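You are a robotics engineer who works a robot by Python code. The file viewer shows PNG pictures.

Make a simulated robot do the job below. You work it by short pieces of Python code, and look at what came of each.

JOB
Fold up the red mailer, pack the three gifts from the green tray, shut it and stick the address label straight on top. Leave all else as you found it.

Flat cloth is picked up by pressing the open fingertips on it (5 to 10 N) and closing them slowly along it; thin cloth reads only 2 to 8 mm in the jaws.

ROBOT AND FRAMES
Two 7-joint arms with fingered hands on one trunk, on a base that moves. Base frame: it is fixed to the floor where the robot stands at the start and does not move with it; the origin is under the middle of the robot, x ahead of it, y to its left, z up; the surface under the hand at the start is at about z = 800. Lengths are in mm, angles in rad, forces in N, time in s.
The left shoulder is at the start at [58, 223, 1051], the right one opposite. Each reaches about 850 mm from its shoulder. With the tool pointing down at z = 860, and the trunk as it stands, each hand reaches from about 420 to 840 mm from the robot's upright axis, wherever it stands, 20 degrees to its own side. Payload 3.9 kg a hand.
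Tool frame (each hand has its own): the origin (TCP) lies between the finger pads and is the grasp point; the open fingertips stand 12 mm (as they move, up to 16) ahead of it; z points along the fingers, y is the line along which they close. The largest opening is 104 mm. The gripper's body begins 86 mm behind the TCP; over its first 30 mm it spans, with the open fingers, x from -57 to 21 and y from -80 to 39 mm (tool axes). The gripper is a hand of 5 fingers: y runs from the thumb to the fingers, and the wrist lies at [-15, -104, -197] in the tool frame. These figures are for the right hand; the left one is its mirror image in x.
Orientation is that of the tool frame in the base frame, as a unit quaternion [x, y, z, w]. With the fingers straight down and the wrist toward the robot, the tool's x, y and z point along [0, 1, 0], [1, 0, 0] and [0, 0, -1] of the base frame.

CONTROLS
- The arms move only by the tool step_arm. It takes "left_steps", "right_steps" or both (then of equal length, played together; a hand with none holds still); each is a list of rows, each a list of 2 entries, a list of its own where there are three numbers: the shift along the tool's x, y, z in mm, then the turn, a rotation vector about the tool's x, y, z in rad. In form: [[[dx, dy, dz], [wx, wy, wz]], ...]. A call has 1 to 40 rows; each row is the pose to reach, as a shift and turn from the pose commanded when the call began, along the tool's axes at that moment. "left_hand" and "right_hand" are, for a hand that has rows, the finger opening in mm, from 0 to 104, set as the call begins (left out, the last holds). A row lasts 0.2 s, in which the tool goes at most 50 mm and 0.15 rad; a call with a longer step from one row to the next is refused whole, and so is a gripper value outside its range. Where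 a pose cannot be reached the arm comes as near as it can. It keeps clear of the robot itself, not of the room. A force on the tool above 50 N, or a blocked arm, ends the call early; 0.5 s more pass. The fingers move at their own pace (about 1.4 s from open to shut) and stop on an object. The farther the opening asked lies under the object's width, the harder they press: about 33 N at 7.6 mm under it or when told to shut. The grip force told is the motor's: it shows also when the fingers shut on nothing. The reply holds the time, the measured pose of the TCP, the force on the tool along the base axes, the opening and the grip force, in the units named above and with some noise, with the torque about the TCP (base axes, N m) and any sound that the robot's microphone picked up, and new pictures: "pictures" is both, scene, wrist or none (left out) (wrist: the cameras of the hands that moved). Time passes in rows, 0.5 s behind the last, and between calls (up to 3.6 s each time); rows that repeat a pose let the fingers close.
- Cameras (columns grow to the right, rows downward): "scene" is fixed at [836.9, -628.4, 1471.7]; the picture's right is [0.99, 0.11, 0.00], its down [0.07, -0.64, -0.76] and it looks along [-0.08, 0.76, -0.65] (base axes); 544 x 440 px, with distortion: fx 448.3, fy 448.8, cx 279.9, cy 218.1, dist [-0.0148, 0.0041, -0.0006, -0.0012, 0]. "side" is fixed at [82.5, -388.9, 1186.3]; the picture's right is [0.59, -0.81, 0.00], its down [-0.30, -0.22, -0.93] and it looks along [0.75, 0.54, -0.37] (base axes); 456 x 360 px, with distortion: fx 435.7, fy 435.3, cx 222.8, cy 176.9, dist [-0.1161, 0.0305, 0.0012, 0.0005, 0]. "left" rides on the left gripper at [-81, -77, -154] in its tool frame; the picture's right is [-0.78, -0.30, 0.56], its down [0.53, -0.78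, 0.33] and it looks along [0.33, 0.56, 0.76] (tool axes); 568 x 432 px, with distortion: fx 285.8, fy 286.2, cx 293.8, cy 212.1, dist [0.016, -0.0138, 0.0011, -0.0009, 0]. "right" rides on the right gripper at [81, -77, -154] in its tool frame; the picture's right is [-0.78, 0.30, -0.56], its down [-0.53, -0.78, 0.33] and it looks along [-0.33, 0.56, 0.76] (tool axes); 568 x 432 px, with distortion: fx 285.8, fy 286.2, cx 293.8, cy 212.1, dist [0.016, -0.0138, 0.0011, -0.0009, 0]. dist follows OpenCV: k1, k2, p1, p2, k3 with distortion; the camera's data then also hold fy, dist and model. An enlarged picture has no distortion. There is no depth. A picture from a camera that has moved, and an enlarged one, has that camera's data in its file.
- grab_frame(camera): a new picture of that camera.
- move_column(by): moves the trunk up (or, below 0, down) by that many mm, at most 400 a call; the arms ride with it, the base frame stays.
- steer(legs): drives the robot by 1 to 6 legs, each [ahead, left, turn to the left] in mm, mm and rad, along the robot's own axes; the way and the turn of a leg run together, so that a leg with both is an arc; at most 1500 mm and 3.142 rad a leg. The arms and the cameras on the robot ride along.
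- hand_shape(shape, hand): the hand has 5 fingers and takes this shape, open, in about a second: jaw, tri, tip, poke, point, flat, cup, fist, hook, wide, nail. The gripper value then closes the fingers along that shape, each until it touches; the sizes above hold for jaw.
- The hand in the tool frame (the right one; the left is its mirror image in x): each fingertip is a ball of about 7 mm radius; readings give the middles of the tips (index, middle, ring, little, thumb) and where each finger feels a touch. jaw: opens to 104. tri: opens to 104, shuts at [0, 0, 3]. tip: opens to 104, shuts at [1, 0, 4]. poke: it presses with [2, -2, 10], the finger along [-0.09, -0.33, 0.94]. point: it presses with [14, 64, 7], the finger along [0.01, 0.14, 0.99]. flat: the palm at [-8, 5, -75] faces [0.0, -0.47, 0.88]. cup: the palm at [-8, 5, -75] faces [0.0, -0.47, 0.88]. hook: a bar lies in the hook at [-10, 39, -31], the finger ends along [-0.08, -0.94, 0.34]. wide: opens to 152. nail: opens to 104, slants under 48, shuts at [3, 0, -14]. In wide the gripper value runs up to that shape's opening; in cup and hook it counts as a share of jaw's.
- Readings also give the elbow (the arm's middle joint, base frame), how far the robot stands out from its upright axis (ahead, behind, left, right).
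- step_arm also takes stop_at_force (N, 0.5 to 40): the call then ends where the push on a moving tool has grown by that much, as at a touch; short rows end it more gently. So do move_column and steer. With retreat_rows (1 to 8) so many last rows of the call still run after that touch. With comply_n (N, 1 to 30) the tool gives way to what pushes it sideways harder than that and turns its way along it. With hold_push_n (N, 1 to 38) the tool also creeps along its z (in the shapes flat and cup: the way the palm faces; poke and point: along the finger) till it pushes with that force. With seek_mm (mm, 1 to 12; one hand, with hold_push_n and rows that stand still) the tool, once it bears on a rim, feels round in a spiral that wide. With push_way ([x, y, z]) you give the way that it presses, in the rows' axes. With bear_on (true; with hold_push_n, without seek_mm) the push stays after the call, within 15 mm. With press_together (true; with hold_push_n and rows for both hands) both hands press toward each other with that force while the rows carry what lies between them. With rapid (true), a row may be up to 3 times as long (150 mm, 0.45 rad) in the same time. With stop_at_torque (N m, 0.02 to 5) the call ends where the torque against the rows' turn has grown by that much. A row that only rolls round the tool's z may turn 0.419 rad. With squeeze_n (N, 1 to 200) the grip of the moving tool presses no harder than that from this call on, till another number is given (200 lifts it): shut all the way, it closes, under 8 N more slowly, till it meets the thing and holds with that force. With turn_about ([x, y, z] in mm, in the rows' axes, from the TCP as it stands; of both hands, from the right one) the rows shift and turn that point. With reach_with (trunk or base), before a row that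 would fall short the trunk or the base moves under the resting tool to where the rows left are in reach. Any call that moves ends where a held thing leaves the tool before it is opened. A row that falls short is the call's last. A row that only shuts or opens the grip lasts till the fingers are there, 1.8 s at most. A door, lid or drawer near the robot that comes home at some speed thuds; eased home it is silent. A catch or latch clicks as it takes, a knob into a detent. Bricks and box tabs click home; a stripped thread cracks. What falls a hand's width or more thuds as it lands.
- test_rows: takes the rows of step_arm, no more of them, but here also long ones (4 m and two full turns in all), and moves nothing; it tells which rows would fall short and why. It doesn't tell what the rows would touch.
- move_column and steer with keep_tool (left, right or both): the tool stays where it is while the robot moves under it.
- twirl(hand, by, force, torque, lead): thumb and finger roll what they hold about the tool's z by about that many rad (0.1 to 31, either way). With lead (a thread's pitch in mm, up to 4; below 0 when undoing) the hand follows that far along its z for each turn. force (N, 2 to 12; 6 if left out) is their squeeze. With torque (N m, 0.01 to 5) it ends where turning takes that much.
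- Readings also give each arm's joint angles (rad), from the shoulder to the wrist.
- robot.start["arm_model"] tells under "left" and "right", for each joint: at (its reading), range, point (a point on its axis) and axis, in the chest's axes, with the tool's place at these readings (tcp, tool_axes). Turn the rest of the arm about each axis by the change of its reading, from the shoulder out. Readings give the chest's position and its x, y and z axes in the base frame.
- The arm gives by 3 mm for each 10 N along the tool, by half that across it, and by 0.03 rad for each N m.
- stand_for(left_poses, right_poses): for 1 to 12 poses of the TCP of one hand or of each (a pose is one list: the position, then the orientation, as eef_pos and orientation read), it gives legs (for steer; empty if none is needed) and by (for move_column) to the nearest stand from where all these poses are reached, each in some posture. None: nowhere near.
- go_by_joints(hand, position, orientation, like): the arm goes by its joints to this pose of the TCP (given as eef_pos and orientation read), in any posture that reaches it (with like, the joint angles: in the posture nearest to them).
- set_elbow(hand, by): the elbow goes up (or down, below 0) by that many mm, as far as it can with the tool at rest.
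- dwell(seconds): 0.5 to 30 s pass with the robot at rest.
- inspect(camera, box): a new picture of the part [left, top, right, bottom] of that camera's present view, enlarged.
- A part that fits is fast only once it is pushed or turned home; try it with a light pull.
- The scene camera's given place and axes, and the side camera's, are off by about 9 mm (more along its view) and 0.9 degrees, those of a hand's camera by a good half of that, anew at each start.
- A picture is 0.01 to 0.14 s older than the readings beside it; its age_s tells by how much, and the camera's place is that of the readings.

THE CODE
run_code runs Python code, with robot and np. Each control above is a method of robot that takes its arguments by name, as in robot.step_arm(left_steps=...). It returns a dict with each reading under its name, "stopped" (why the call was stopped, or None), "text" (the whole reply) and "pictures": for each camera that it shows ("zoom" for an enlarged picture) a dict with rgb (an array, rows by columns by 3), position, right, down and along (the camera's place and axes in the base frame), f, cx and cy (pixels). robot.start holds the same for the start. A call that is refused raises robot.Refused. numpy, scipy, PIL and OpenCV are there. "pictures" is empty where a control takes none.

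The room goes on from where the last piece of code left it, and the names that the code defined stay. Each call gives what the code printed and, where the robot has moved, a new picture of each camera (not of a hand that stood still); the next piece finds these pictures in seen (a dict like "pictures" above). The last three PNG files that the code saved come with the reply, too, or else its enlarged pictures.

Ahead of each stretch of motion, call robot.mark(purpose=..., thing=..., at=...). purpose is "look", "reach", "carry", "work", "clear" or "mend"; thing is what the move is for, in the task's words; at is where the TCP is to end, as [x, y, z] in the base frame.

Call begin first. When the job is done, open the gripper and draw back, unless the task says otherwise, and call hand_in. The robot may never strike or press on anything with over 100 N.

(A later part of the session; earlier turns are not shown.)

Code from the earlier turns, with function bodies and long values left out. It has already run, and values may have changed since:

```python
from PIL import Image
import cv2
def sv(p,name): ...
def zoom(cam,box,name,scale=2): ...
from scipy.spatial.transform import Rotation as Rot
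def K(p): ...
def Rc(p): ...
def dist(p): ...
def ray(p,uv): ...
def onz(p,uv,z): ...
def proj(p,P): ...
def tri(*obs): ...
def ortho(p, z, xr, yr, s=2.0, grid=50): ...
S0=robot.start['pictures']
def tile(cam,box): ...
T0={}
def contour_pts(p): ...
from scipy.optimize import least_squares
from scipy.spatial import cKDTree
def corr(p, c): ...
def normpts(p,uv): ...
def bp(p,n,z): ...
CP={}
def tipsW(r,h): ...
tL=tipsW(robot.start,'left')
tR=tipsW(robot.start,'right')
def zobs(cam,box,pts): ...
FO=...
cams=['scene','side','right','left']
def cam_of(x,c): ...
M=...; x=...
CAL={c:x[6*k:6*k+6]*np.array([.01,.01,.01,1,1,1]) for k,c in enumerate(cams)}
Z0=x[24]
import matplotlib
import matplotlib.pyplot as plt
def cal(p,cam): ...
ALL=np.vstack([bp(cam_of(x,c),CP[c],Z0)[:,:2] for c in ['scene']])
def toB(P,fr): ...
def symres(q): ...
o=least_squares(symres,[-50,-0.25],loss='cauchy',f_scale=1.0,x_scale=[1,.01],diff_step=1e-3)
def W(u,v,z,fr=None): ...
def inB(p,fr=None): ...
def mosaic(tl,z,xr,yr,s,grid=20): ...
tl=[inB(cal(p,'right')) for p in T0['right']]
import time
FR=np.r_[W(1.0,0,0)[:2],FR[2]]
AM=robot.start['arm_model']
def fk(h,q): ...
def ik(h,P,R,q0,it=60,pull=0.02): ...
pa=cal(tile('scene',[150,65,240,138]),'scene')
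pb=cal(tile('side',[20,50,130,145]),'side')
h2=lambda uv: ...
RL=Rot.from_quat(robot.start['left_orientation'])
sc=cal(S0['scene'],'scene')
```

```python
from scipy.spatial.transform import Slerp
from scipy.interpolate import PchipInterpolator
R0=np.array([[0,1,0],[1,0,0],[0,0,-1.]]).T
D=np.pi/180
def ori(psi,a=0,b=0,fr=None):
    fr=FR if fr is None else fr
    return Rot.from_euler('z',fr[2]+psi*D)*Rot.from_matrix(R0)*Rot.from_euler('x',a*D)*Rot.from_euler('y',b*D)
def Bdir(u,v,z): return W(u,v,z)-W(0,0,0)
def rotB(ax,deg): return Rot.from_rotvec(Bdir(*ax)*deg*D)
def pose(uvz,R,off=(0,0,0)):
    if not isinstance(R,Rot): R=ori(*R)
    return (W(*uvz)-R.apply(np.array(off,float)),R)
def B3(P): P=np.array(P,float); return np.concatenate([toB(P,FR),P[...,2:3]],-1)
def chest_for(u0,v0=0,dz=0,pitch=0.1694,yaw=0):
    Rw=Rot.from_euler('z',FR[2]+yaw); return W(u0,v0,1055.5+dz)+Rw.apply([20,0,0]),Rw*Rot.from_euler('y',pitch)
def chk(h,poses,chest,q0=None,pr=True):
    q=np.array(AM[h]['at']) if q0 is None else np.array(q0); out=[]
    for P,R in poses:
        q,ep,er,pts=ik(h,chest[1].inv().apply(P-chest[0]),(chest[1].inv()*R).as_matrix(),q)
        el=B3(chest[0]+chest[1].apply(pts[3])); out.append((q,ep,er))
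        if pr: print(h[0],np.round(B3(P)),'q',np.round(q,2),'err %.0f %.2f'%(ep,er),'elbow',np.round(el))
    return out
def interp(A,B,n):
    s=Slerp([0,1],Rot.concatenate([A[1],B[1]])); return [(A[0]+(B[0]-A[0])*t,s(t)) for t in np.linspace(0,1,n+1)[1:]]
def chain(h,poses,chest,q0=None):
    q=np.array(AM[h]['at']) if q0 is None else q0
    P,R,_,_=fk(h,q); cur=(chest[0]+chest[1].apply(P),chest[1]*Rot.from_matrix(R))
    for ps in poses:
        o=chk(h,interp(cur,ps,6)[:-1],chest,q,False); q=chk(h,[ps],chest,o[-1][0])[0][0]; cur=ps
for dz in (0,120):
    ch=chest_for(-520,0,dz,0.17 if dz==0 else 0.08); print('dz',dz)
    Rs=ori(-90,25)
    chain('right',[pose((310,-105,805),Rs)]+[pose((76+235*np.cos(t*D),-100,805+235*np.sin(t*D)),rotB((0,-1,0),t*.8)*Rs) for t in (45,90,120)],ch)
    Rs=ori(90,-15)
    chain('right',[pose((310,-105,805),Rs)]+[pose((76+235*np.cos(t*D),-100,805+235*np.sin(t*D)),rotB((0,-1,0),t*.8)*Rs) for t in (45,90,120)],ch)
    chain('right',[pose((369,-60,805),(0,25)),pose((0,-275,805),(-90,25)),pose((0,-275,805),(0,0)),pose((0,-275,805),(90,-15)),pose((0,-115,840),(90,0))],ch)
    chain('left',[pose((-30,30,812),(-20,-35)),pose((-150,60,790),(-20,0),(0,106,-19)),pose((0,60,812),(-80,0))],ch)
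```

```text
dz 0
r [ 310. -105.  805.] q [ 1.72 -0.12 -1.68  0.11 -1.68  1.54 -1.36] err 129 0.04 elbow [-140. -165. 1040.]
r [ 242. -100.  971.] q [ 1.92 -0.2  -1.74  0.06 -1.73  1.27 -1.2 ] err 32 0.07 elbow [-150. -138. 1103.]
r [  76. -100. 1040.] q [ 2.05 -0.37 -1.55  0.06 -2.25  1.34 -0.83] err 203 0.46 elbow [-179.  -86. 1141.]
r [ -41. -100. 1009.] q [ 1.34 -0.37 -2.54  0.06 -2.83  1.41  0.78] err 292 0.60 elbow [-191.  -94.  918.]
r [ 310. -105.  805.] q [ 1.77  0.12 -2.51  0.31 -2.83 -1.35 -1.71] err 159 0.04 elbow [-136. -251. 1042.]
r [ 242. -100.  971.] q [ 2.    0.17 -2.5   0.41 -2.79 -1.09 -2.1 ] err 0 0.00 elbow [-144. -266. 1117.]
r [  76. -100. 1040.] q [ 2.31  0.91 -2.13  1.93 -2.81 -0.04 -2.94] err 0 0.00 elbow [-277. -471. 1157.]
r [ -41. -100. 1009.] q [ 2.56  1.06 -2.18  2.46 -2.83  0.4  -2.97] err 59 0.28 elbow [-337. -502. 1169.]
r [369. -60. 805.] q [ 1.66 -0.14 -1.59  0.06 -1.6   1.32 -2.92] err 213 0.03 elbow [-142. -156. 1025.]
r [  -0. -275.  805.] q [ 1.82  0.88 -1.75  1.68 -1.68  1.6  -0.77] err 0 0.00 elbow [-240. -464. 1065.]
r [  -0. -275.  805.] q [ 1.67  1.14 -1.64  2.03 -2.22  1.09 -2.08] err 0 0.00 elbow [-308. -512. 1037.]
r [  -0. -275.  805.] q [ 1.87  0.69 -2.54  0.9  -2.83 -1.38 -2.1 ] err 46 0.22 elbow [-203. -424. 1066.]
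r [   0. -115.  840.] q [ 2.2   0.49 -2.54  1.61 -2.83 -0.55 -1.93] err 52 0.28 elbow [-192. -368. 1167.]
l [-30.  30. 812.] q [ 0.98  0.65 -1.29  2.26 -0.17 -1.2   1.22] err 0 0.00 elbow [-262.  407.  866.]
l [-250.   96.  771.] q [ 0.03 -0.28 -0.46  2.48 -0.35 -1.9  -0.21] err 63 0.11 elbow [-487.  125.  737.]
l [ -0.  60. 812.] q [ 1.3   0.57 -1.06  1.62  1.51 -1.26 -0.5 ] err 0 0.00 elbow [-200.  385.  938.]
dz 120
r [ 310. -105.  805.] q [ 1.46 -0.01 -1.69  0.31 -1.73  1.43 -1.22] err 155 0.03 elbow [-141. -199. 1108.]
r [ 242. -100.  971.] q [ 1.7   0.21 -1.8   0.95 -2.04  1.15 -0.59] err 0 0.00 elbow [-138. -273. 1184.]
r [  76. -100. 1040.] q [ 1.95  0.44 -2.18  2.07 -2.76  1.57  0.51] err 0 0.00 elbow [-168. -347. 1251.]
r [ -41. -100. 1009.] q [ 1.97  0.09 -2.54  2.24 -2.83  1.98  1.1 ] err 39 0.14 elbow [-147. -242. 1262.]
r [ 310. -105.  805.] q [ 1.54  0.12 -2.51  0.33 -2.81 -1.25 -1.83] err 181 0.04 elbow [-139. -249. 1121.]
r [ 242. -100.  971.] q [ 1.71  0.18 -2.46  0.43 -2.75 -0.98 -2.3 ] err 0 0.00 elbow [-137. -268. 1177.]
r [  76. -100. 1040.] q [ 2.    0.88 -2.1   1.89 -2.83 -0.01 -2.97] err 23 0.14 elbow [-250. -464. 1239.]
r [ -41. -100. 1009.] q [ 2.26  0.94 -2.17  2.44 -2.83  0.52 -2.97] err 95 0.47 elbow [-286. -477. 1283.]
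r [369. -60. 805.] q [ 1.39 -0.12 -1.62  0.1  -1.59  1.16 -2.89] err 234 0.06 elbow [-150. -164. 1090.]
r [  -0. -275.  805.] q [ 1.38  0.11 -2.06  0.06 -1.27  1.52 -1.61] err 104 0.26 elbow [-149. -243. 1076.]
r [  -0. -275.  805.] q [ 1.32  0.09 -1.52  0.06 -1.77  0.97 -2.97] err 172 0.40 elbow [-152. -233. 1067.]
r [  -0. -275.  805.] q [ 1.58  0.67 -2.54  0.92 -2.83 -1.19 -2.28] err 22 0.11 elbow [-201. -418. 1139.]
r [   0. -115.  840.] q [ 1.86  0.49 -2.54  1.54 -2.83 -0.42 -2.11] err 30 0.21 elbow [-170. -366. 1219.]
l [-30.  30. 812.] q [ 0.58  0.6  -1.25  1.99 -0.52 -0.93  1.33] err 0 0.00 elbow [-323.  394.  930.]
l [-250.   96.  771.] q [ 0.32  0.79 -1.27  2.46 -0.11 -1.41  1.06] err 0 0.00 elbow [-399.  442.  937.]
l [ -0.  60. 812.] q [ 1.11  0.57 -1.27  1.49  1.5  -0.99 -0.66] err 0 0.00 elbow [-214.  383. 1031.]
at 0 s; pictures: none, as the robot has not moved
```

```python
rng=np.random.default_rng(0)
def margin(h,q):
    rg=np.array(AM[h]['range']); return np.minimum(q-rg[:,0],rg[:,1]-q).min()
def glob(h,ps,chest,n=24):
    rg=np.array(AM[h]['range']); best={}
    for k in range(n):
        q0=np.array([1.2,.7,-1.1,1.6,0,0,0])+rng.uniform(-1,1,7)*[.5,.4,.6,.4,2.5,1.8,2.6]
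        q,ep,er,pts=ik(h,chest[1].inv().apply(ps[0]-chest[0]),(chest[1].inv()*ps[1]).as_matrix(),q0,it=40)
        if ep<2 and er<.02:
            key=('+' if q[5]>0 else '-'); m=margin(h,q)
            if key not in best or m>best[key][0]: best[key]=(m,q,B3(chest[0]+chest[1].apply(pts[3])))
    return best
def show(h,name,ps,ch):
    b=glob(h,ps,ch); print(h[0],name,' | '.join('%s m%.2f %s el%s'%(k,v[0],np.round(v[1],1).tolist(),np.round(v[2]).astype(int).tolist()) for k,v in sorted(b.items())) or 'none')
t0=time.time()
for u0 in (-480,):
    ch=chest_for(u0)
    for name,ps in [('far dust idx',pose((285,-135,805),(-20,15))),('side dust idx',pose((225,-176,805),(-90,15))),('curve thumb',pose((190,-160,805),(54,-15))),('side idx',pose((0,-275,805),(-90,15))),('side idx45',pose((0,-275,805),(-90,40))),('side thumb',pose((0,-275,805),(90,-15))),('pinch wall',pose((0,-115,840),(90,0))),('pinch wall2',pose((0,-115,840),(-90,0))),('over',pose((0,-115,940),(90,0))),('over2',pose((0,-115,940),(-90,0)))]:
        show('right',name,ps,ch)
print(time.time()-t0)
def pl(ps): return list(map(float,np.r_[ps[0],ps[1].as_quat()]))
for ps in [pose((285,-135,805),(-20,15)),pose((369,-60,805),(0,15))]:
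    r=robot.stand_for(right_poses=[pl(ps)]); print(r['text'])
```

```text
r far dust idx none
r side dust idx none
r curve thumb + m0.64 [1.8, 0.7, -1.9, 1.2, -0.7, 0.5, 2.2] el[-153, -410, 1052] | - m1.07 [1.4, 0.7, -1.2, 1.2, 1.8, -0.8, -0.7] el[-166, -410, 967]
r side idx + m0.42 [2.0, 0.8, -2.1, 1.9, -1.7, 1.6, -0.6] el[-195, -452, 1112] | - m0.41 [2.0, 0.8, -2.0, 1.9, 1.5, -1.6, 2.6] el[-196, -453, 1108]
r side idx45 + m0.62 [1.9, 1.1, -1.8, 1.8, -1.5, 1.4, -0.9] el[-253, -504, 1067] | - m0.50 [1.6, 1.1, -1.5, 1.8, 1.6, -1.5, 2.3] el[-256, -505, 1033]
r side thumb + m0.81 [1.5, 1.1, -1.5, 1.5, -0.7, 1.2, 1.7] el[-272, -513, 1016] | - m0.66 [1.1, 1.1, -0.9, 1.5, 2.2, -1.3, -1.3] el[-278, -504, 961]
r pinch wall + m0.68 [1.9, 0.8, -1.9, 1.7, -1.0, 0.9, 2.3] el[-182, -443, 1093] | - m0.78 [1.5, 0.8, -1.3, 1.7, 1.8, -1.2, -0.7] el[-185, -444, 998]
r pinch wall2 + m0.32 [2.2, 0.2, -2.2, 1.6, -1.3, 1.7, -0.3] el[-121, -259, 1174] | - m0.15 [2.1, 0.2, -2.1, 1.6, 1.8, -1.7, 2.9] el[-118, -267, 1162]
r over + m0.64 [2.1, 0.8, -1.7, 1.7, -0.9, 1.1, 2.4] el[-190, -442, 1123] | - m0.70 [2.0, 0.8, -1.6, 1.7, 2.2, -1.2, -0.7] el[-186, -444, 1105]
r over2 + m0.28 [2.4, 0.1, -2.2, 1.6, -1.1, 1.7, -0.5] el[-163, -250, 1248] | - m0.26 [2.4, 0.1, -2.2, 1.6, 2.0, -1.8, 2.7] el[-160, -255, 1243]
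7.638682842254639
legs: [[225.0, 0.0, 0.0], [0.0, 0.0, 0.262]]
by: 0.0
legs: [[300.0, 150.0, 0.0], [0.0, 0.0, 0.262]]
by: -100.0
at 0 s; pictures: scene, side
```

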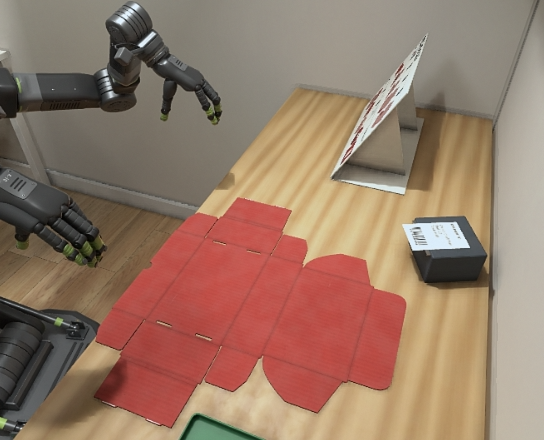

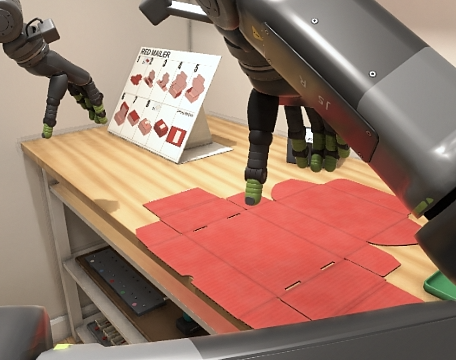

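```python
rc=cal(S0['right'],'right'); sd=cal(S0['side'],'side'); lc=cal(S0['left'],'left')
for z in (50,150,250):
    print(z,'scene',[np.round(onz(sc,uv,z)[:2]).tolist() for uv in [(65,309),(88,323),(40,310)]],'right',[np.round(onz(rc,uv,z)[:2]).tolist() for uv in [(22,372),(50,405),(55,430)]])
p=zoom('right',[0,190,300,432],'a.png',1.5)
p=zoom('side',[0,140,260,360],'b.png',2)
```

```text
50 scene [[-112.0, 395.0], [6.0, 340.0], [-208.0, 380.0]] right [[265.0, -45.0], [218.0, -150.0], [172.0, -196.0]]
150 scene [[-46.0, 323.0], [64.0, 272.0], [-135.0, 310.0]] right [[276.0, -51.0], [233.0, -147.0], [191.0, -189.0]]
250 scene [[20.0, 252.0], [122.0, 204.0], [-63.0, 239.0]] right [[288.0, -57.0], [249.0, -144.0], [211.0, -181.0]]
at 0 s; pictures: a.png, b.png
```

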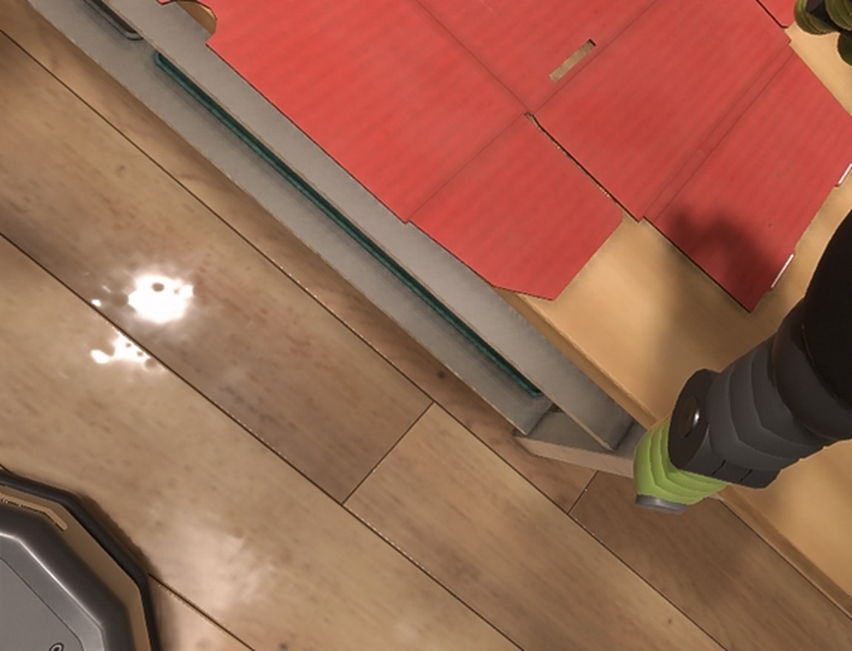

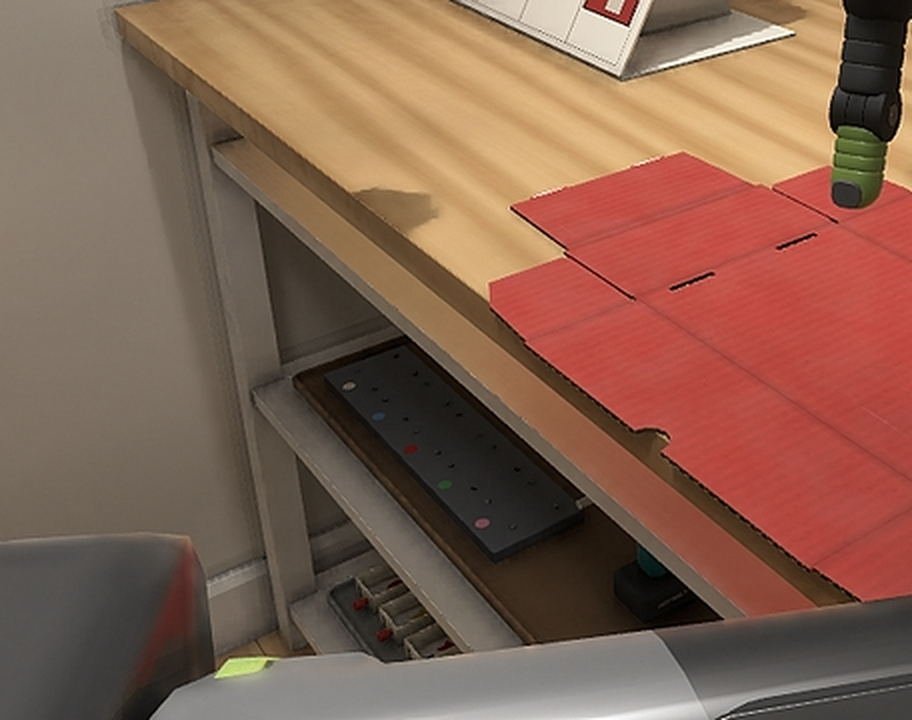

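```python
ST={'r':robot.start}
CMD={}
def meas(h,r=None):
    r=ST['r'] if r is None else r
    return (np.array(r[h+'_eef_pos'],float),Rot.from_quat(r[h+'_orientation']))
def sync(h): CMD[h]=meas(h)
def angs(R):
    M=(Rot.from_euler('z',FR[2])*Rot.from_matrix(R0)).inv()*R
    e=M.as_euler('ZXY')/D; return np.round([-e[0],e[1],e[2]],1)
def rep(r=None,hs=('left','right'),tips=False):
    r=ST['r'] if r is None else r
    if r.get('stopped'): print('STOPPED:',r['stopped'])
    for h in hs:
        P,R=meas(h,r); F=Rot.from_euler('z',-FR[2]).apply(r[h+'_force'])
        print(h[0],'t',r.get('t'),'tcp',np.round(B3(P),1),'ang',angs(R),'F',np.round(F,1),'w',r[h+'_gripper_width'],'g',r[h+'_grip_force'],'q',np.round(r[h+'_joint angles'],2).tolist())
        if tips: print('   tips',np.round(B3(tipsW(r,h)),1).tolist())
    known=('t:','left_eef','left_orient','left_force:','left_moment','left_gripper_w','left_grip_f','left_shape','left_fingertips','left_joint','left_elbow','right_eef','right_orient','right_force:','right_moment','right_gripper_w','right_grip_f','right_shape','right_fingertips','right_joint','right_elbow','trunk travel','robot x','stands out','chest')
    for l in r['text'].split('\n'):
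        if l.strip() and not l.startswith(known): print('   >',l)
def chest_now():
    r=ST['r']; return (np.array(r['chest position'],float),Rot.from_matrix(np.array(r['chest axes']).T))
def qnow(h): return np.array(ST['r'][h+'_joint angles'])
def rows_of(h,poses):
    P0,R0_=CMD[h]; return [[R0_.inv().apply(P-P0).tolist(),(R0_.inv()*R).as_rotvec().tolist()] for P,R in poses]
def seg(A,B,step=35,astep=0.11):
    n=int(max(1,np.ceil(np.linalg.norm(B[0]-A[0])/step-1e-6),np.ceil((B[1]*A[1].inv()).magnitude()/astep-1e-6))); return interp(A,B,n)
def lin(h,wps,step=35,astep=0.11,start=None):
    cur=CMD[h] if start is None else start; out=[]
    for w in wps:
        out+=seg(cur,w[:2],w[2] if len(w)>2 else step,astep); cur=w[:2]
    return out
def flow(h,wps,step=35,astep=0.11,n=None,start=None,ease=True):
    # one smooth path through the waypoints, easing in and out
    pts=[CMD[h] if start is None else start]+[w[:2] for w in wps]
    d=[max(np.linalg.norm(b[0]-a[0])/step,(b[1]*a[1].inv()).magnitude()/astep,1e-3) for a,b in zip(pts,pts[1:])]
    s=np.r_[0,np.cumsum(d)]; 
    Pp=PchipInterpolator(s,np.array([B3(p[0]) for p in pts])); Sl=Slerp(s,Rot.concatenate([p[1] for p in pts]))
    ss=np.linspace(0,s[-1],400); PP=Pp(ss); RR=Sl(ss)
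    dd=np.maximum(np.linalg.norm(np.diff(PP,axis=0),axis=1)/step,(RR[1:]*RR[:-1].inv()).magnitude()/astep)+1e-9; c=np.r_[0,np.cumsum(dd)]
    m=int(np.ceil(c[-1]))+(2 if ease else 0) if n is None else n
    w=np.ones(m)
    if ease and m>=4: w[0]=.5; w[-1]=.3; w[-2]=.7
    t=np.interp(np.cumsum(w)/w.sum()*c[-1],c,ss)
    return [(W(*Pp(x)),Sl(min(x,s[-1]))) for x in t]
def do(left=None,right=None,test=False,quiet=False,**kw):
    a={}; n=max(len(left or []),len(right or []))
    L={'left':left,'right':right}
    for h in L:
        if L[h]: L[h]=list(L[h])+[L[h][-1]]*(n-len(L[h])); a[h+'_steps']=rows_of(h,L[h])
    if test:
        r=robot.test_rows(**a); print(n,'rows:',r['text']); return r
    r=robot.step_arm(**a,**kw); ST['r']=r
    for h in L:
        if L[h]:
            if r['stopped'] or 'hold_push_n' in kw or 'comply_n' in kw: sync(h)
            else: CMD[h]=L[h][-1]
    if not quiet: rep(r,[h for h in L if L[h]])
    return r
def mark(purpose,thing,ps): robot.mark(purpose=purpose,thing=thing,at=[float(v) for v in (ps[0] if isinstance(ps,tuple) else ps)])
def upd(r): ST['r']=r; return r
mark('reach','red mailer',W(-33,-190,1018))
r=upd(robot.steer(legs=[[153,90,-0.261]])); rep(); sync('left'); sync('right')
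print(r['robot x, y, heading'],toB(r['robot x, y, heading'][:2],FR),r['stands out'],r['chest position'])
```

```text
l t 1.9 tcp [ 43.8 268.7 986.4] ang [0.1 0.3 0. ] F [ 0.2 -1.  -0.9] w 103.7 g 0.1 q [1.34, 0.75, -0.51, 1.87, 0.93, -1.91, 0.62]
r t 1.9 tcp [ -29.6 -190.7 1018. ] ang [ 0.2  0.2 -0.1] F [-0.1 -0.3 -0.2] w 103.3 g 0.1 q [1.65, 0.79, -0.85, 2.11, -1.93, 1.94, -2.07]
[163.2, 67.5, -0.259] [-498.76459793   -3.41149808] [619.0, 423.0, 519.0, 522.0] [185.8, 64.5, 1056.4]
at 2 s; pictures: scene, right, left, side
```

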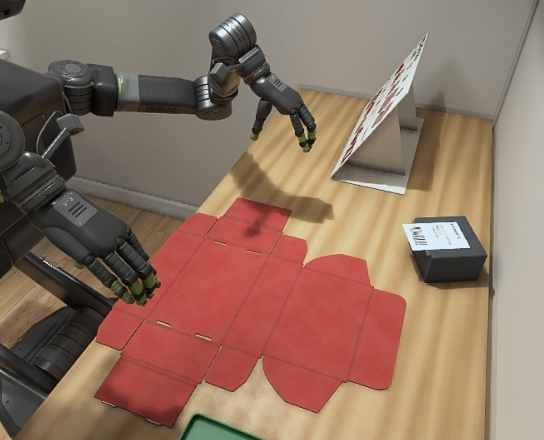

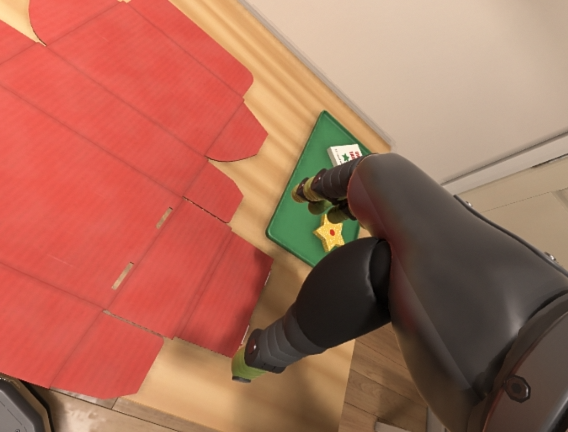

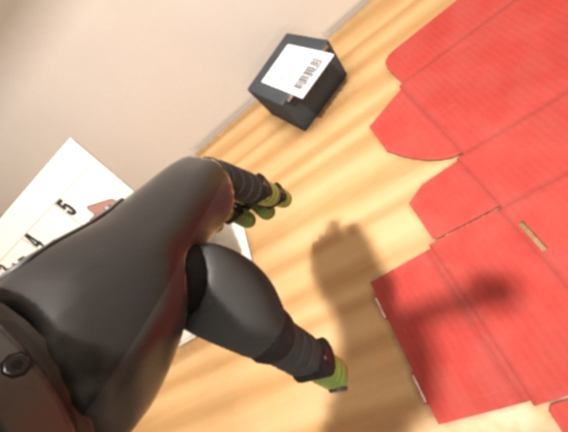

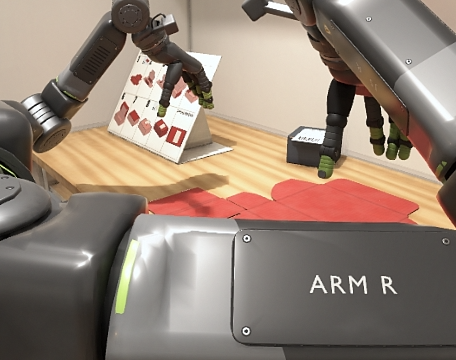

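```python
S1=dict(seen); R1=ST['r']
T1={'right':[tile('right',b) for b in ([0,0,200,150],[120,20,300,180],[0,200,220,400],[120,170,320,370])],'left':[tile('left',b) for b in ([360,0,568,170],[360,150,568,320],[360,270,568,432])]}
pLl=zoom('left',[240,25,360,135],'a.png')
pLs=zoom('side',[280,115,356,175],'b.png')
pTr=zoom('right',[255,100,405,270],'c.png')
```

```text
at 2 s; pictures: a.png, b.png, c.png
```

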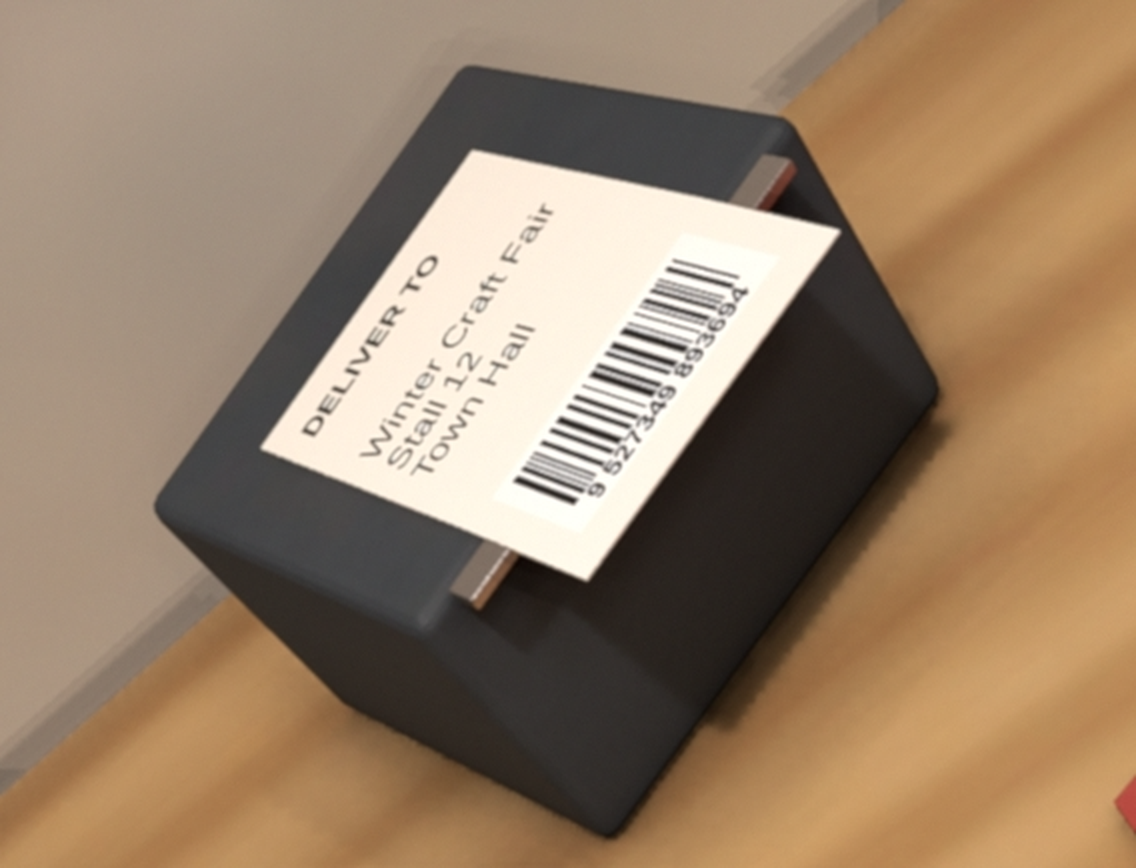

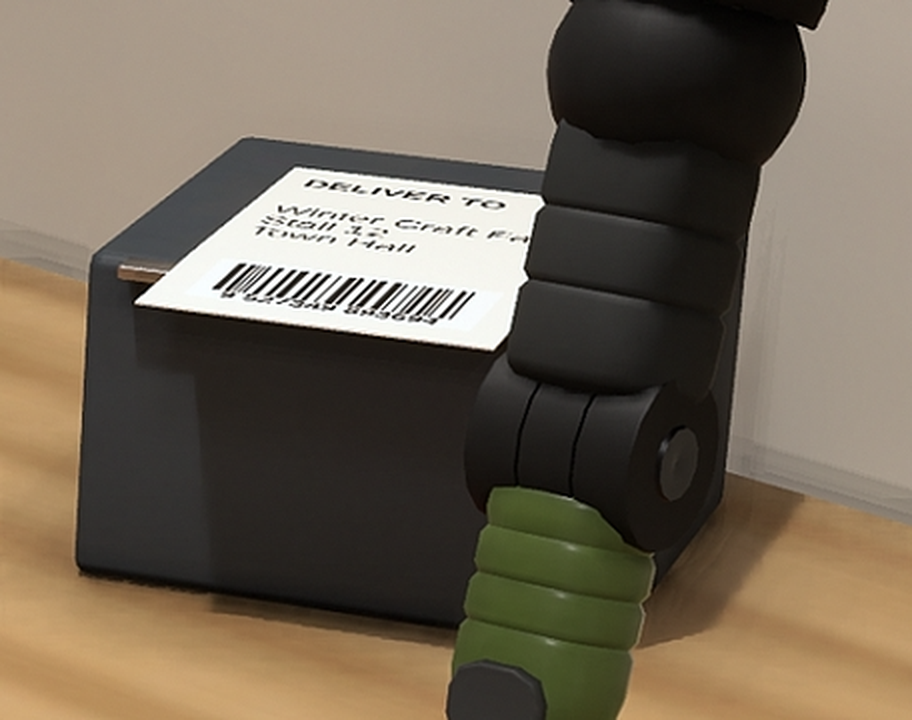

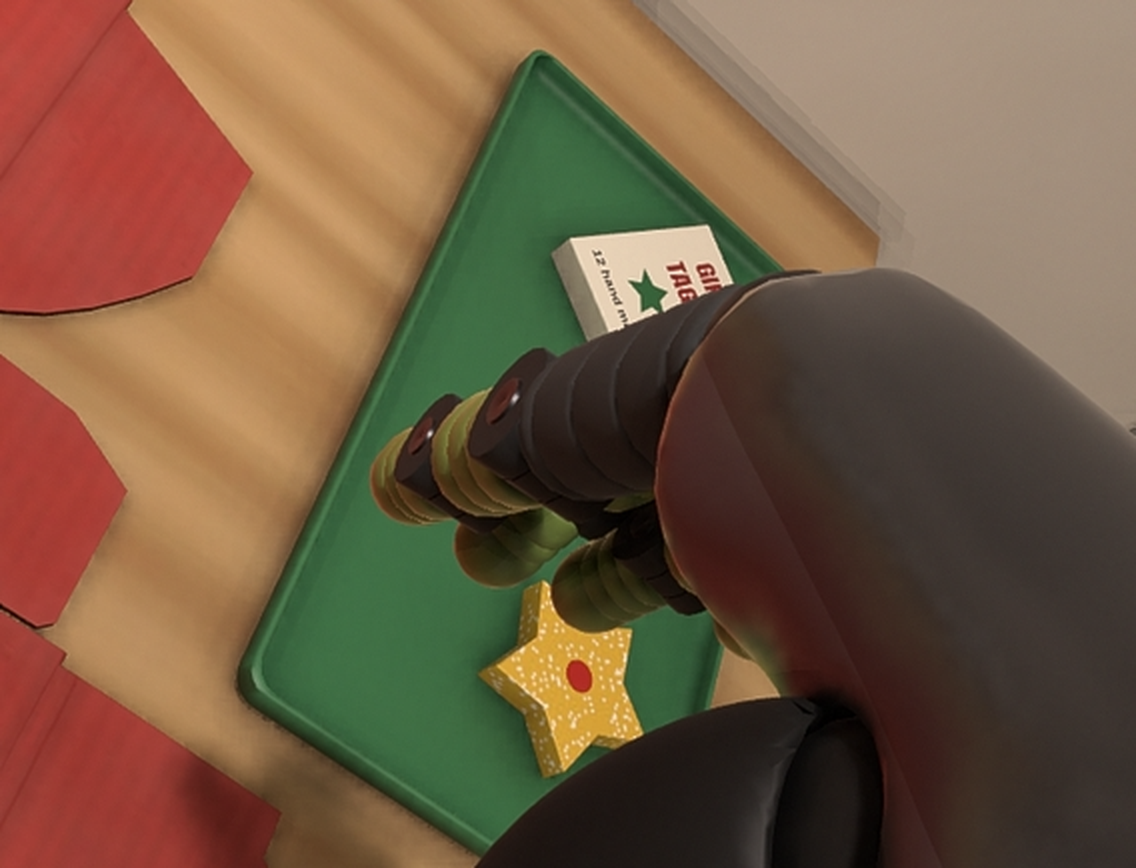

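```python
def cpts(tiles):
    L=[]
    for p in tiles:
        m,cs=contour_pts(p); h,w=m.shape
        for c in cs:
            if len(c)<40: continue
            c=c[:,0].astype(float)
            cc=cv2.GaussianBlur(np.vstack([c[-5:],c,c[:5]]),(1,5),1.2)[5:-5]
            t=np.roll(cc,-2,0)-np.roll(cc,2,0); t/=np.linalg.norm(t,axis=1)[:,None]+1e-9
            nrm=np.c_[t[:,1],-t[:,0]]
            q=np.clip(np.round(cc+3*nrm).astype(int),0,[w-1,h-1]); sg=np.sign(np.where(m[q[:,1],q[:,0]]>0,-1,1).mean()); cc=cc+0.9*nrm*sg
            ok=(c[:,0]>3)&(c[:,0]<w-4)&(c[:,1]>3)&(c[:,1]<h-4)
            L.append(normpts(p,cc[ok]))
    return np.vstack(L)
VIEWS=[(c,S0[c],CP[c]) for c in cams[1:]]+[(c,T1[c][0],cpts(T1[c])) for c in ('right','left')]
pLc=tile('scene',[395,200,495,290])
LAB=[[('scene',pLc,(121,238)),('left',pLl,(588,581)),('side',pLs,(134,305))],[('scene',pLc,(653,215)),('left',pLl,(261,447)),('side',pLs,(295,167))],[('scene',pLc,(791,467)),('left',pLl,(473,149))],[('scene',pLc,(225,493)),('left',pLl,(841,231)),('side',pLs,(492,350))]]
SC=np.array([.01,.01,.01,1,1,1])
def cv_(x,c,p): return corr(p,x[6*cams.index(c):6*cams.index(c)+6]*SC)
for thr in [5,4,3,2,1.5,1.5]:
    ref=bp(cam_of(x,'scene'),CP['scene'],x[24])[:,:2]; tr=cKDTree(ref); M=[]
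    for c,p,n in VIEWS:
        P=bp(cv_(x,c,p),n[::5],x[24])[:,:2]; d,i=tr.query(P); ok=d<thr
        nn=np.array([np.linalg.svd((lambda nb:nb-nb.mean(0))(ref[tr.query(ref[j],8)[1]]))[2][1] for j in i[ok]])
        M.append((c,p,n[::5][ok],i[ok],nn))
    def res(x):
        r=[]; ref=bp(cam_of(x,'scene'),CP['scene'],x[24])[:,:2]
        for c,p,n,i,nn in M:
            P=bp(cv_(x,c,p),n,x[24])[:,:2]; r.append(((P-ref[i])*nn).sum(1)/0.7*np.sqrt(30/len(n)))
        for c,n,P in FO:
            p=cam_of(x,c); q=Rc(p)@(P-p['position']); r.append((q[:2]-n*q[2])/0.8)
        for ob in LAB:
            o_=[(cv_(x,c,p),h2(uv)) for c,p,uv in ob]; P,_=tri(*o_)
            for p,uv in o_:
                q=Rc(p)@(P-p['position']); r.append((q[:2]-normpts(p,uv)*q[2])/1.2)
        for k,c in enumerate(cams):
            r.append(x[6*k:6*k+6]/(np.array([.55,.55,.55,5,5,8])*(1 if k<2 else .55)))
        r.append([(x[24]-802.7)/1.5]); return np.concatenate(r)
    o=least_squares(res,x); x=o.x
print(np.round(x[:24].reshape(4,6),2),x[24],[(len(m[2])) for m in M],np.round(o.fun[-71:-25],1))
CAL={c:x[6*k:6*k+6]*SC for k,c in enumerate(cams)}
old=ALL; ALL=bp(cam_of(x,'scene'),CP['scene'],x[24])[:,:2]; print('shift',(ALL-old).mean(0),np.abs(ALL-old).max(0))
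LABC=[]
for ob in LAB:
    P,r_=tri(*[(cal(p,c),h2(uv)) for c,p,uv in ob]); LABC.append(P); print(np.round(B3(P),1),r_)
LABC=np.array(LABC); print(np.linalg.norm(LABC-np.roll(LABC,1,0),axis=1))
ch=chest_now()
hov=pose((150,-175,930),(54,-15))
b=glob('right',hov,ch); print(b)
q0=qnow('right'); q1=b['-'][1]
for t in np.linspace(0,1,9):
    p,R,pts,_=fk('right',q0+(q1-q0)*t); print(np.round(B3(ch[0]+ch[1].apply(p))),np.round(B3(ch[0]+ch[1].apply(pts[5]))),np.round(B3(ch[0]+ch[1].apply(pts[3]))))
```

```text
[[ 0.12 -1.53 -0.64 -6.05 -4.04 -8.57]
 [-0.16  0.06 -0.7   1.33 -2.14  3.93]
 [ 0.55 -0.15  0.92  5.73  0.79  3.24]
 [-0.73 -0.22  0.54 -1.84 -3.04  2.78]] 802.3720088249819 [687, 741, 412, 640, 496] [-0.7 -0.2  0.3 -0.7  1.3  0.5  1.6 -0.1 -1.5  0.2  1.  -1.  -0.3 -0.6
  0.4  0.  -0.4 -0.1  0.6 -0.3 -0.   1.2  0.4  0.3  0.3 -0.   0.6  0.9
  0.3 -0.8  0.5 -0.5  1.2  1.2  0.4 -0.9  0.5 -0.7  0.8  0.3  0.1 -0.2
  0.4  0.8  0.4 -0.6]
shift [-0.5191553  -0.53302082] [0.77135349 1.38360495]
[325.8 228.1 874.9] [0.3 1.3 1.1]
[430.  274.1 876.6] [0.7 1.8 1.2]
[460.5 204.  877.4] [1. 1.]
[356.4 158.5 875.1] [0.2 1.  0.9]
[ 76.04350605 113.8619019   76.41966663 113.62502327]
{'-': (np.float64(1.0364793454872696), array([ 1.62758637,  0.77755004, -1.24339864,  1.33501434,  1.82586065,
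       -0.96538564, -0.4939327 ]), array([-191.97199081, -439.42564035, 1029.42964662])), '+': (np.float64(0.5050516667894711), array([ 1.96214226,  0.78876502, -1.80274338,  1.33442383, -0.9076067 ,
        0.73647073,  2.49691833]), array([-198.27247276, -441.79862995, 1100.15801359]))}
[ -31. -190. 1019.] [-135. -205. 1217.] [-197. -446. 1043.]
[ -78.  -88. 1024.] [-103. -210. 1209.] [-196. -445. 1041.]
[-114.  -21. 1101.] [ -72. -217. 1199.] [-195. -444. 1040.]
[ -82.   -9. 1214.] [ -42. -227. 1186.] [-195. -443. 1038.]
[  25.  -50. 1285.] [ -14. -238. 1171.] [-194. -442. 1036.]
[ 155. -118. 1260.] [  12. -252. 1153.] [-193. -441. 1035.]
[ 237. -174. 1147.] [  35. -268. 1134.] [-193. -441. 1033.]
[ 230. -192. 1012.] [  55. -286. 1114.] [-192. -440. 1031.]
[ 150. -175.  930.] [  73. -307. 1093.] [-192. -439. 1029.]
at 2 s; pictures: 064_zoom.png
```

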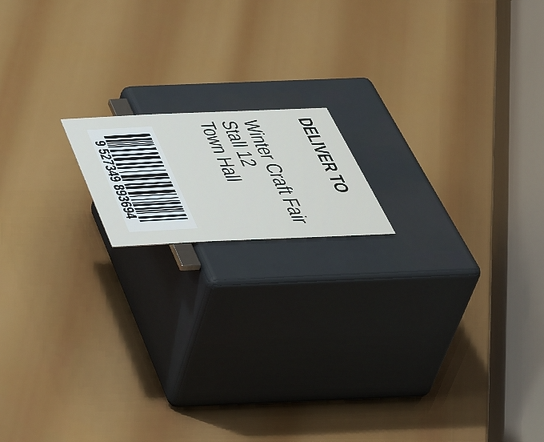

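```python
FR[:2]+=[-0.5,-0.5]; FR0=FR.copy()
hov=pose((140,-175,960),(54,-15))
b=glob('right',hov,chest_now()); print(b['-'])
mark('reach','red mailer, lid flap',hov)
r=upd(robot.hand_shape(shape='nail',hand='right')); print(r['right_fingertips'],r['right_gripper_width'])
try:
    r=upd(robot.go_by_joints(hand='right',position=hov[0].tolist(),orientation=hov[1].as_quat().tolist(),like=b['-'][1].tolist())); rep(); sync('right')
except robot.Refused as e: print('refused',e)
```

```text
(np.float64(0.9955788263436451), array([ 1.67449927,  0.79587758, -1.22794907,  1.37183448,  1.82325747,
       -1.01155117, -0.44201158]), array([-194.94397417, -443.37592935, 1041.5471642 ]))
[[0.6, 58.4, 3.1], [-8.6, -4.2, -41.0], [-25.3, -8.0, -49.9], [-35.4, -9.3, -55.6], [-0.1, -58.2, 1.6]] 103.1
l t 8.9 tcp [ 43.1 269.6 988.2] ang [ 0.1  0.2 -0. ] F [-0.8 -0.6  0.7] w 103.7 g 0.1 q [1.34, 0.75, -0.51, 1.87, 0.93, -1.91, 0.62]
r t 8.9 tcp [ 139.3 -175.4  961.1] ang [ 54.  -14.7  -0.1] F [ 0.8  0.1 -0.6] w 103.8 g 0.1 q [1.64, 0.78, -1.16, 1.38, 1.78, -1.05, -0.43]
at 9 s; pictures: scene, right, side
```

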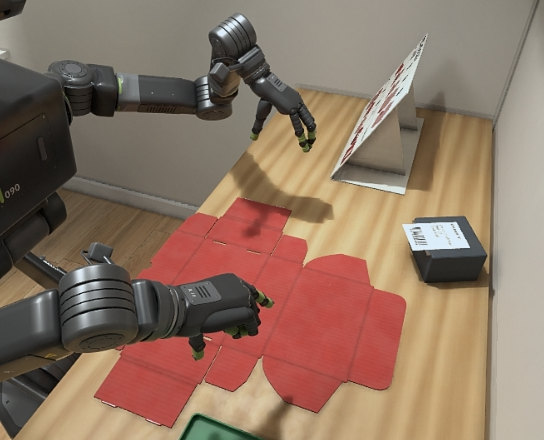

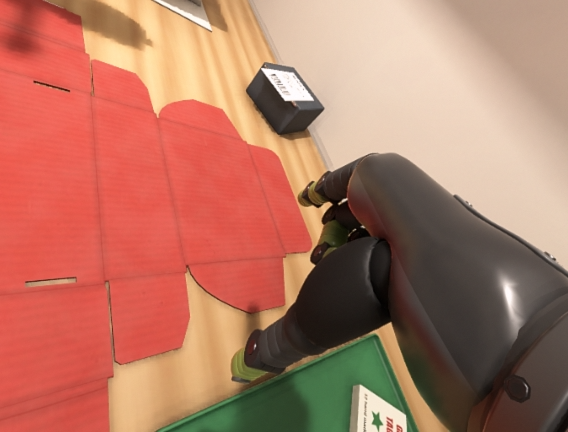

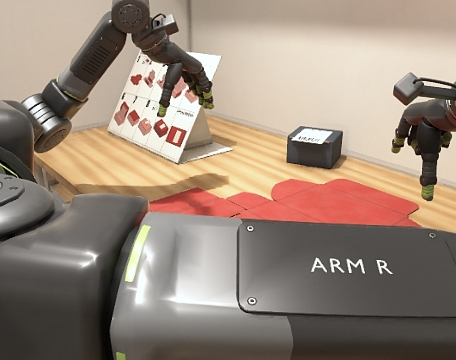

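```python
sync('left'); sync('right')
HL=pose((-30,55,818),(-25,-30),(0,-8,3))
Lp=flow('left',[pose((-15,130,890),(-15,-18),(0,-8,3)),HL],step=32)
RP=pose((178,-177,840),(56,-15),(0,-30,-10))
Rp=flow('right',[RP],n=len(Lp))
do(Lp,Rp,test=True)
mark('reach','red mailer',HL)
r=do(Lp,Rp,left_hand=0,right_hand=44); rep(tips=True); print(r['right_fingertips'],r['left_fingertips'])
```

```text
11 rows: every row is in reach
left fingertips at the last pose, as now bent (base frame): [[670.0, -39.0, 852.0], [682.0, -27.0, 852.0], [692.0, -13.0, 856.0], [692.0, 6.0, 871.0], [595.0, 31.0, 795.0]]
right fingertips at the last pose, as now bent (base frame): [[839.0, -217.0, 851.0], [790.0, -271.0, 881.0], [797.0, -287.0, 888.0], [802.0, -297.0, 895.0], [753.0, -291.0, 819.0]]
l t 11.6 tcp [-27.3  53.8 826.4] ang [-25.2 -29.8   0.1] F [-1.3  1.   4.1] w 25.2 g 0.0 q [0.76, 0.67, -0.94, 2.35, 0.1, -1.17, 0.86]
r t 11.6 tcp [ 196.2 -149.4  837.6] ang [ 55.8 -15.2   0.1] F [-0.7  1.1  0. ] w 42.9 g 0.0 q [1.45, 0.57, -1.13, 1.04, 1.78, -0.93, -0.74]
   > left_touch: [-, -, -, -, [-2.8, -24.2, 11.7]]
   > left joints allow a turn about the tool's z of: [5.411, -1.396]
   > right joints allow a turn about the tool's z of: [2.793, -0.524]
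l t 11.6 tcp [-27.3  53.8 826.4] ang [-25.2 -29.8   0.1] F [-1.3  1.   4.1] w 25.2 g 0.0 q [0.76, 0.67, -0.94, 2.35, 0.1, -1.17, 0.86]
   tips [[-14.9, 41.2, 832.0], [-6.3, 55.7, 832.4], [-1.7, 71.8, 836.2], [3.4, 85.8, 849.3], [-42.2, 61.0, 813.1]]
r t 11.6 tcp [ 196.2 -149.4  837.6] ang [ 55.8 -15.2   0.1] F [-0.7  1.1  0. ] w 42.9 g 0.0 q [1.45, 0.57, -1.13, 1.04, 1.78, -0.93, -0.74]
   tips [[209.1, -128.6, 858.6], [194.6, -167.8, 882.1], [204.6, -181.0, 889.1], [212.8, -188.8, 894.6], [176.8, -176.3, 844.1]]
   > left_touch: [-, -, -, -, [-2.8, -24.2, 11.7]]
   > left joints allow a turn about the tool's z of: [5.411, -1.396]
   > right joints allow a turn about the tool's z of: [2.793, -0.524]
[[1.0, 29.1, -13.8], [-8.9, -3.9, -47.2], [-24.6, -7.2, -55.4], [-35.7, -7.5, -61.2], [1.0, -30.3, -15.0]] [[-6.2, 17.2, 3.4], [10.6, 18.8, 3.9], [27.1, 18.3, -0.8], [42.0, 23.6, -12.8], [0.1, -21.0, 3.3]]
at 12 s; pictures: scene, right, left, side
```

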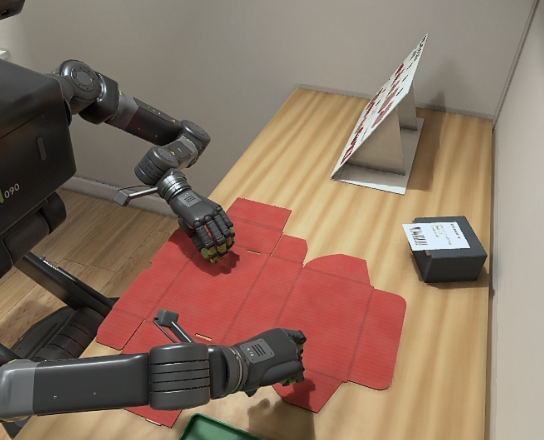

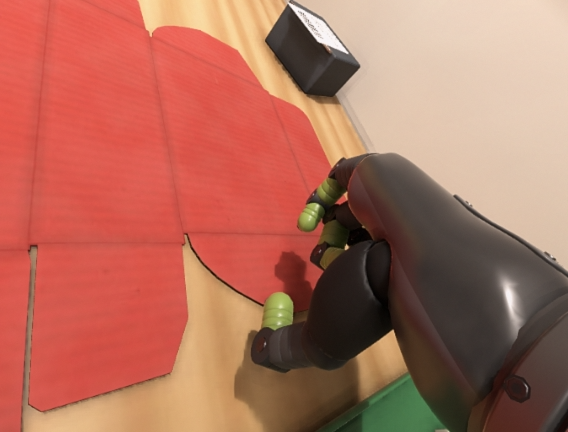

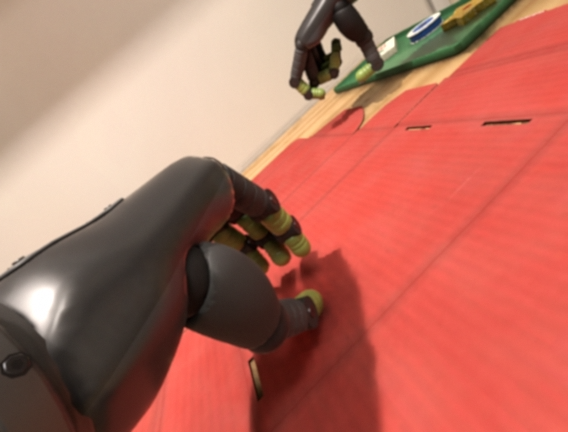

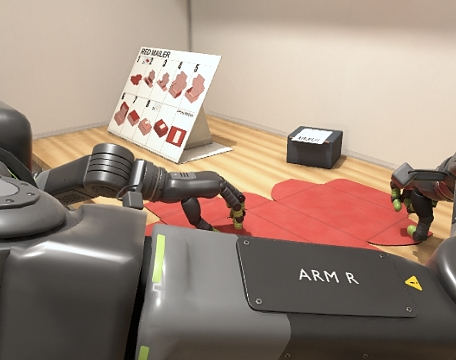

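```python
pa=zoom('left',[285,30,395,110],'a.png')
pb=zoom('right',[235,180,365,380],'b.png')
pc=zoom('side',[375,170,456,250],'c.png')
def blankfit(tiles,cam,z=802.4):
    n=cpts(tiles); P=bp(cal(tiles[0],cam),n,z)[::3,:2]; ref=toB(ALL,FR0); tr=cKDTree(ref); fr=FR.copy()
    for thr in (12,8,5,3,2):
        d,i=tr.query(toB(P,fr)); ok=d<thr
        nn=np.array([np.linalg.svd((lambda nb:nb-nb.mean(0))(ref[tr.query(ref[j],8)[1]]))[2][1] for j in i[ok]])
        fr=least_squares(lambda f:((toB(P[ok],f)-ref[i[ok]])*nn).sum(1),fr,loss='soft_l1',x_scale=[1,1,.01]).x
    return fr,ok.sum()
fr,n=blankfit([tile('scene',b) for b in ([230,215,420,420],[85,185,310,440])],'scene'); print(toB(fr[:2],FR),(fr[2]-FR[2])/D,n)
```

```text
[-0.22460148 -0.00125287] -0.005254444689732003 607
at 12 s; pictures: a.png, b.png, c.png
```

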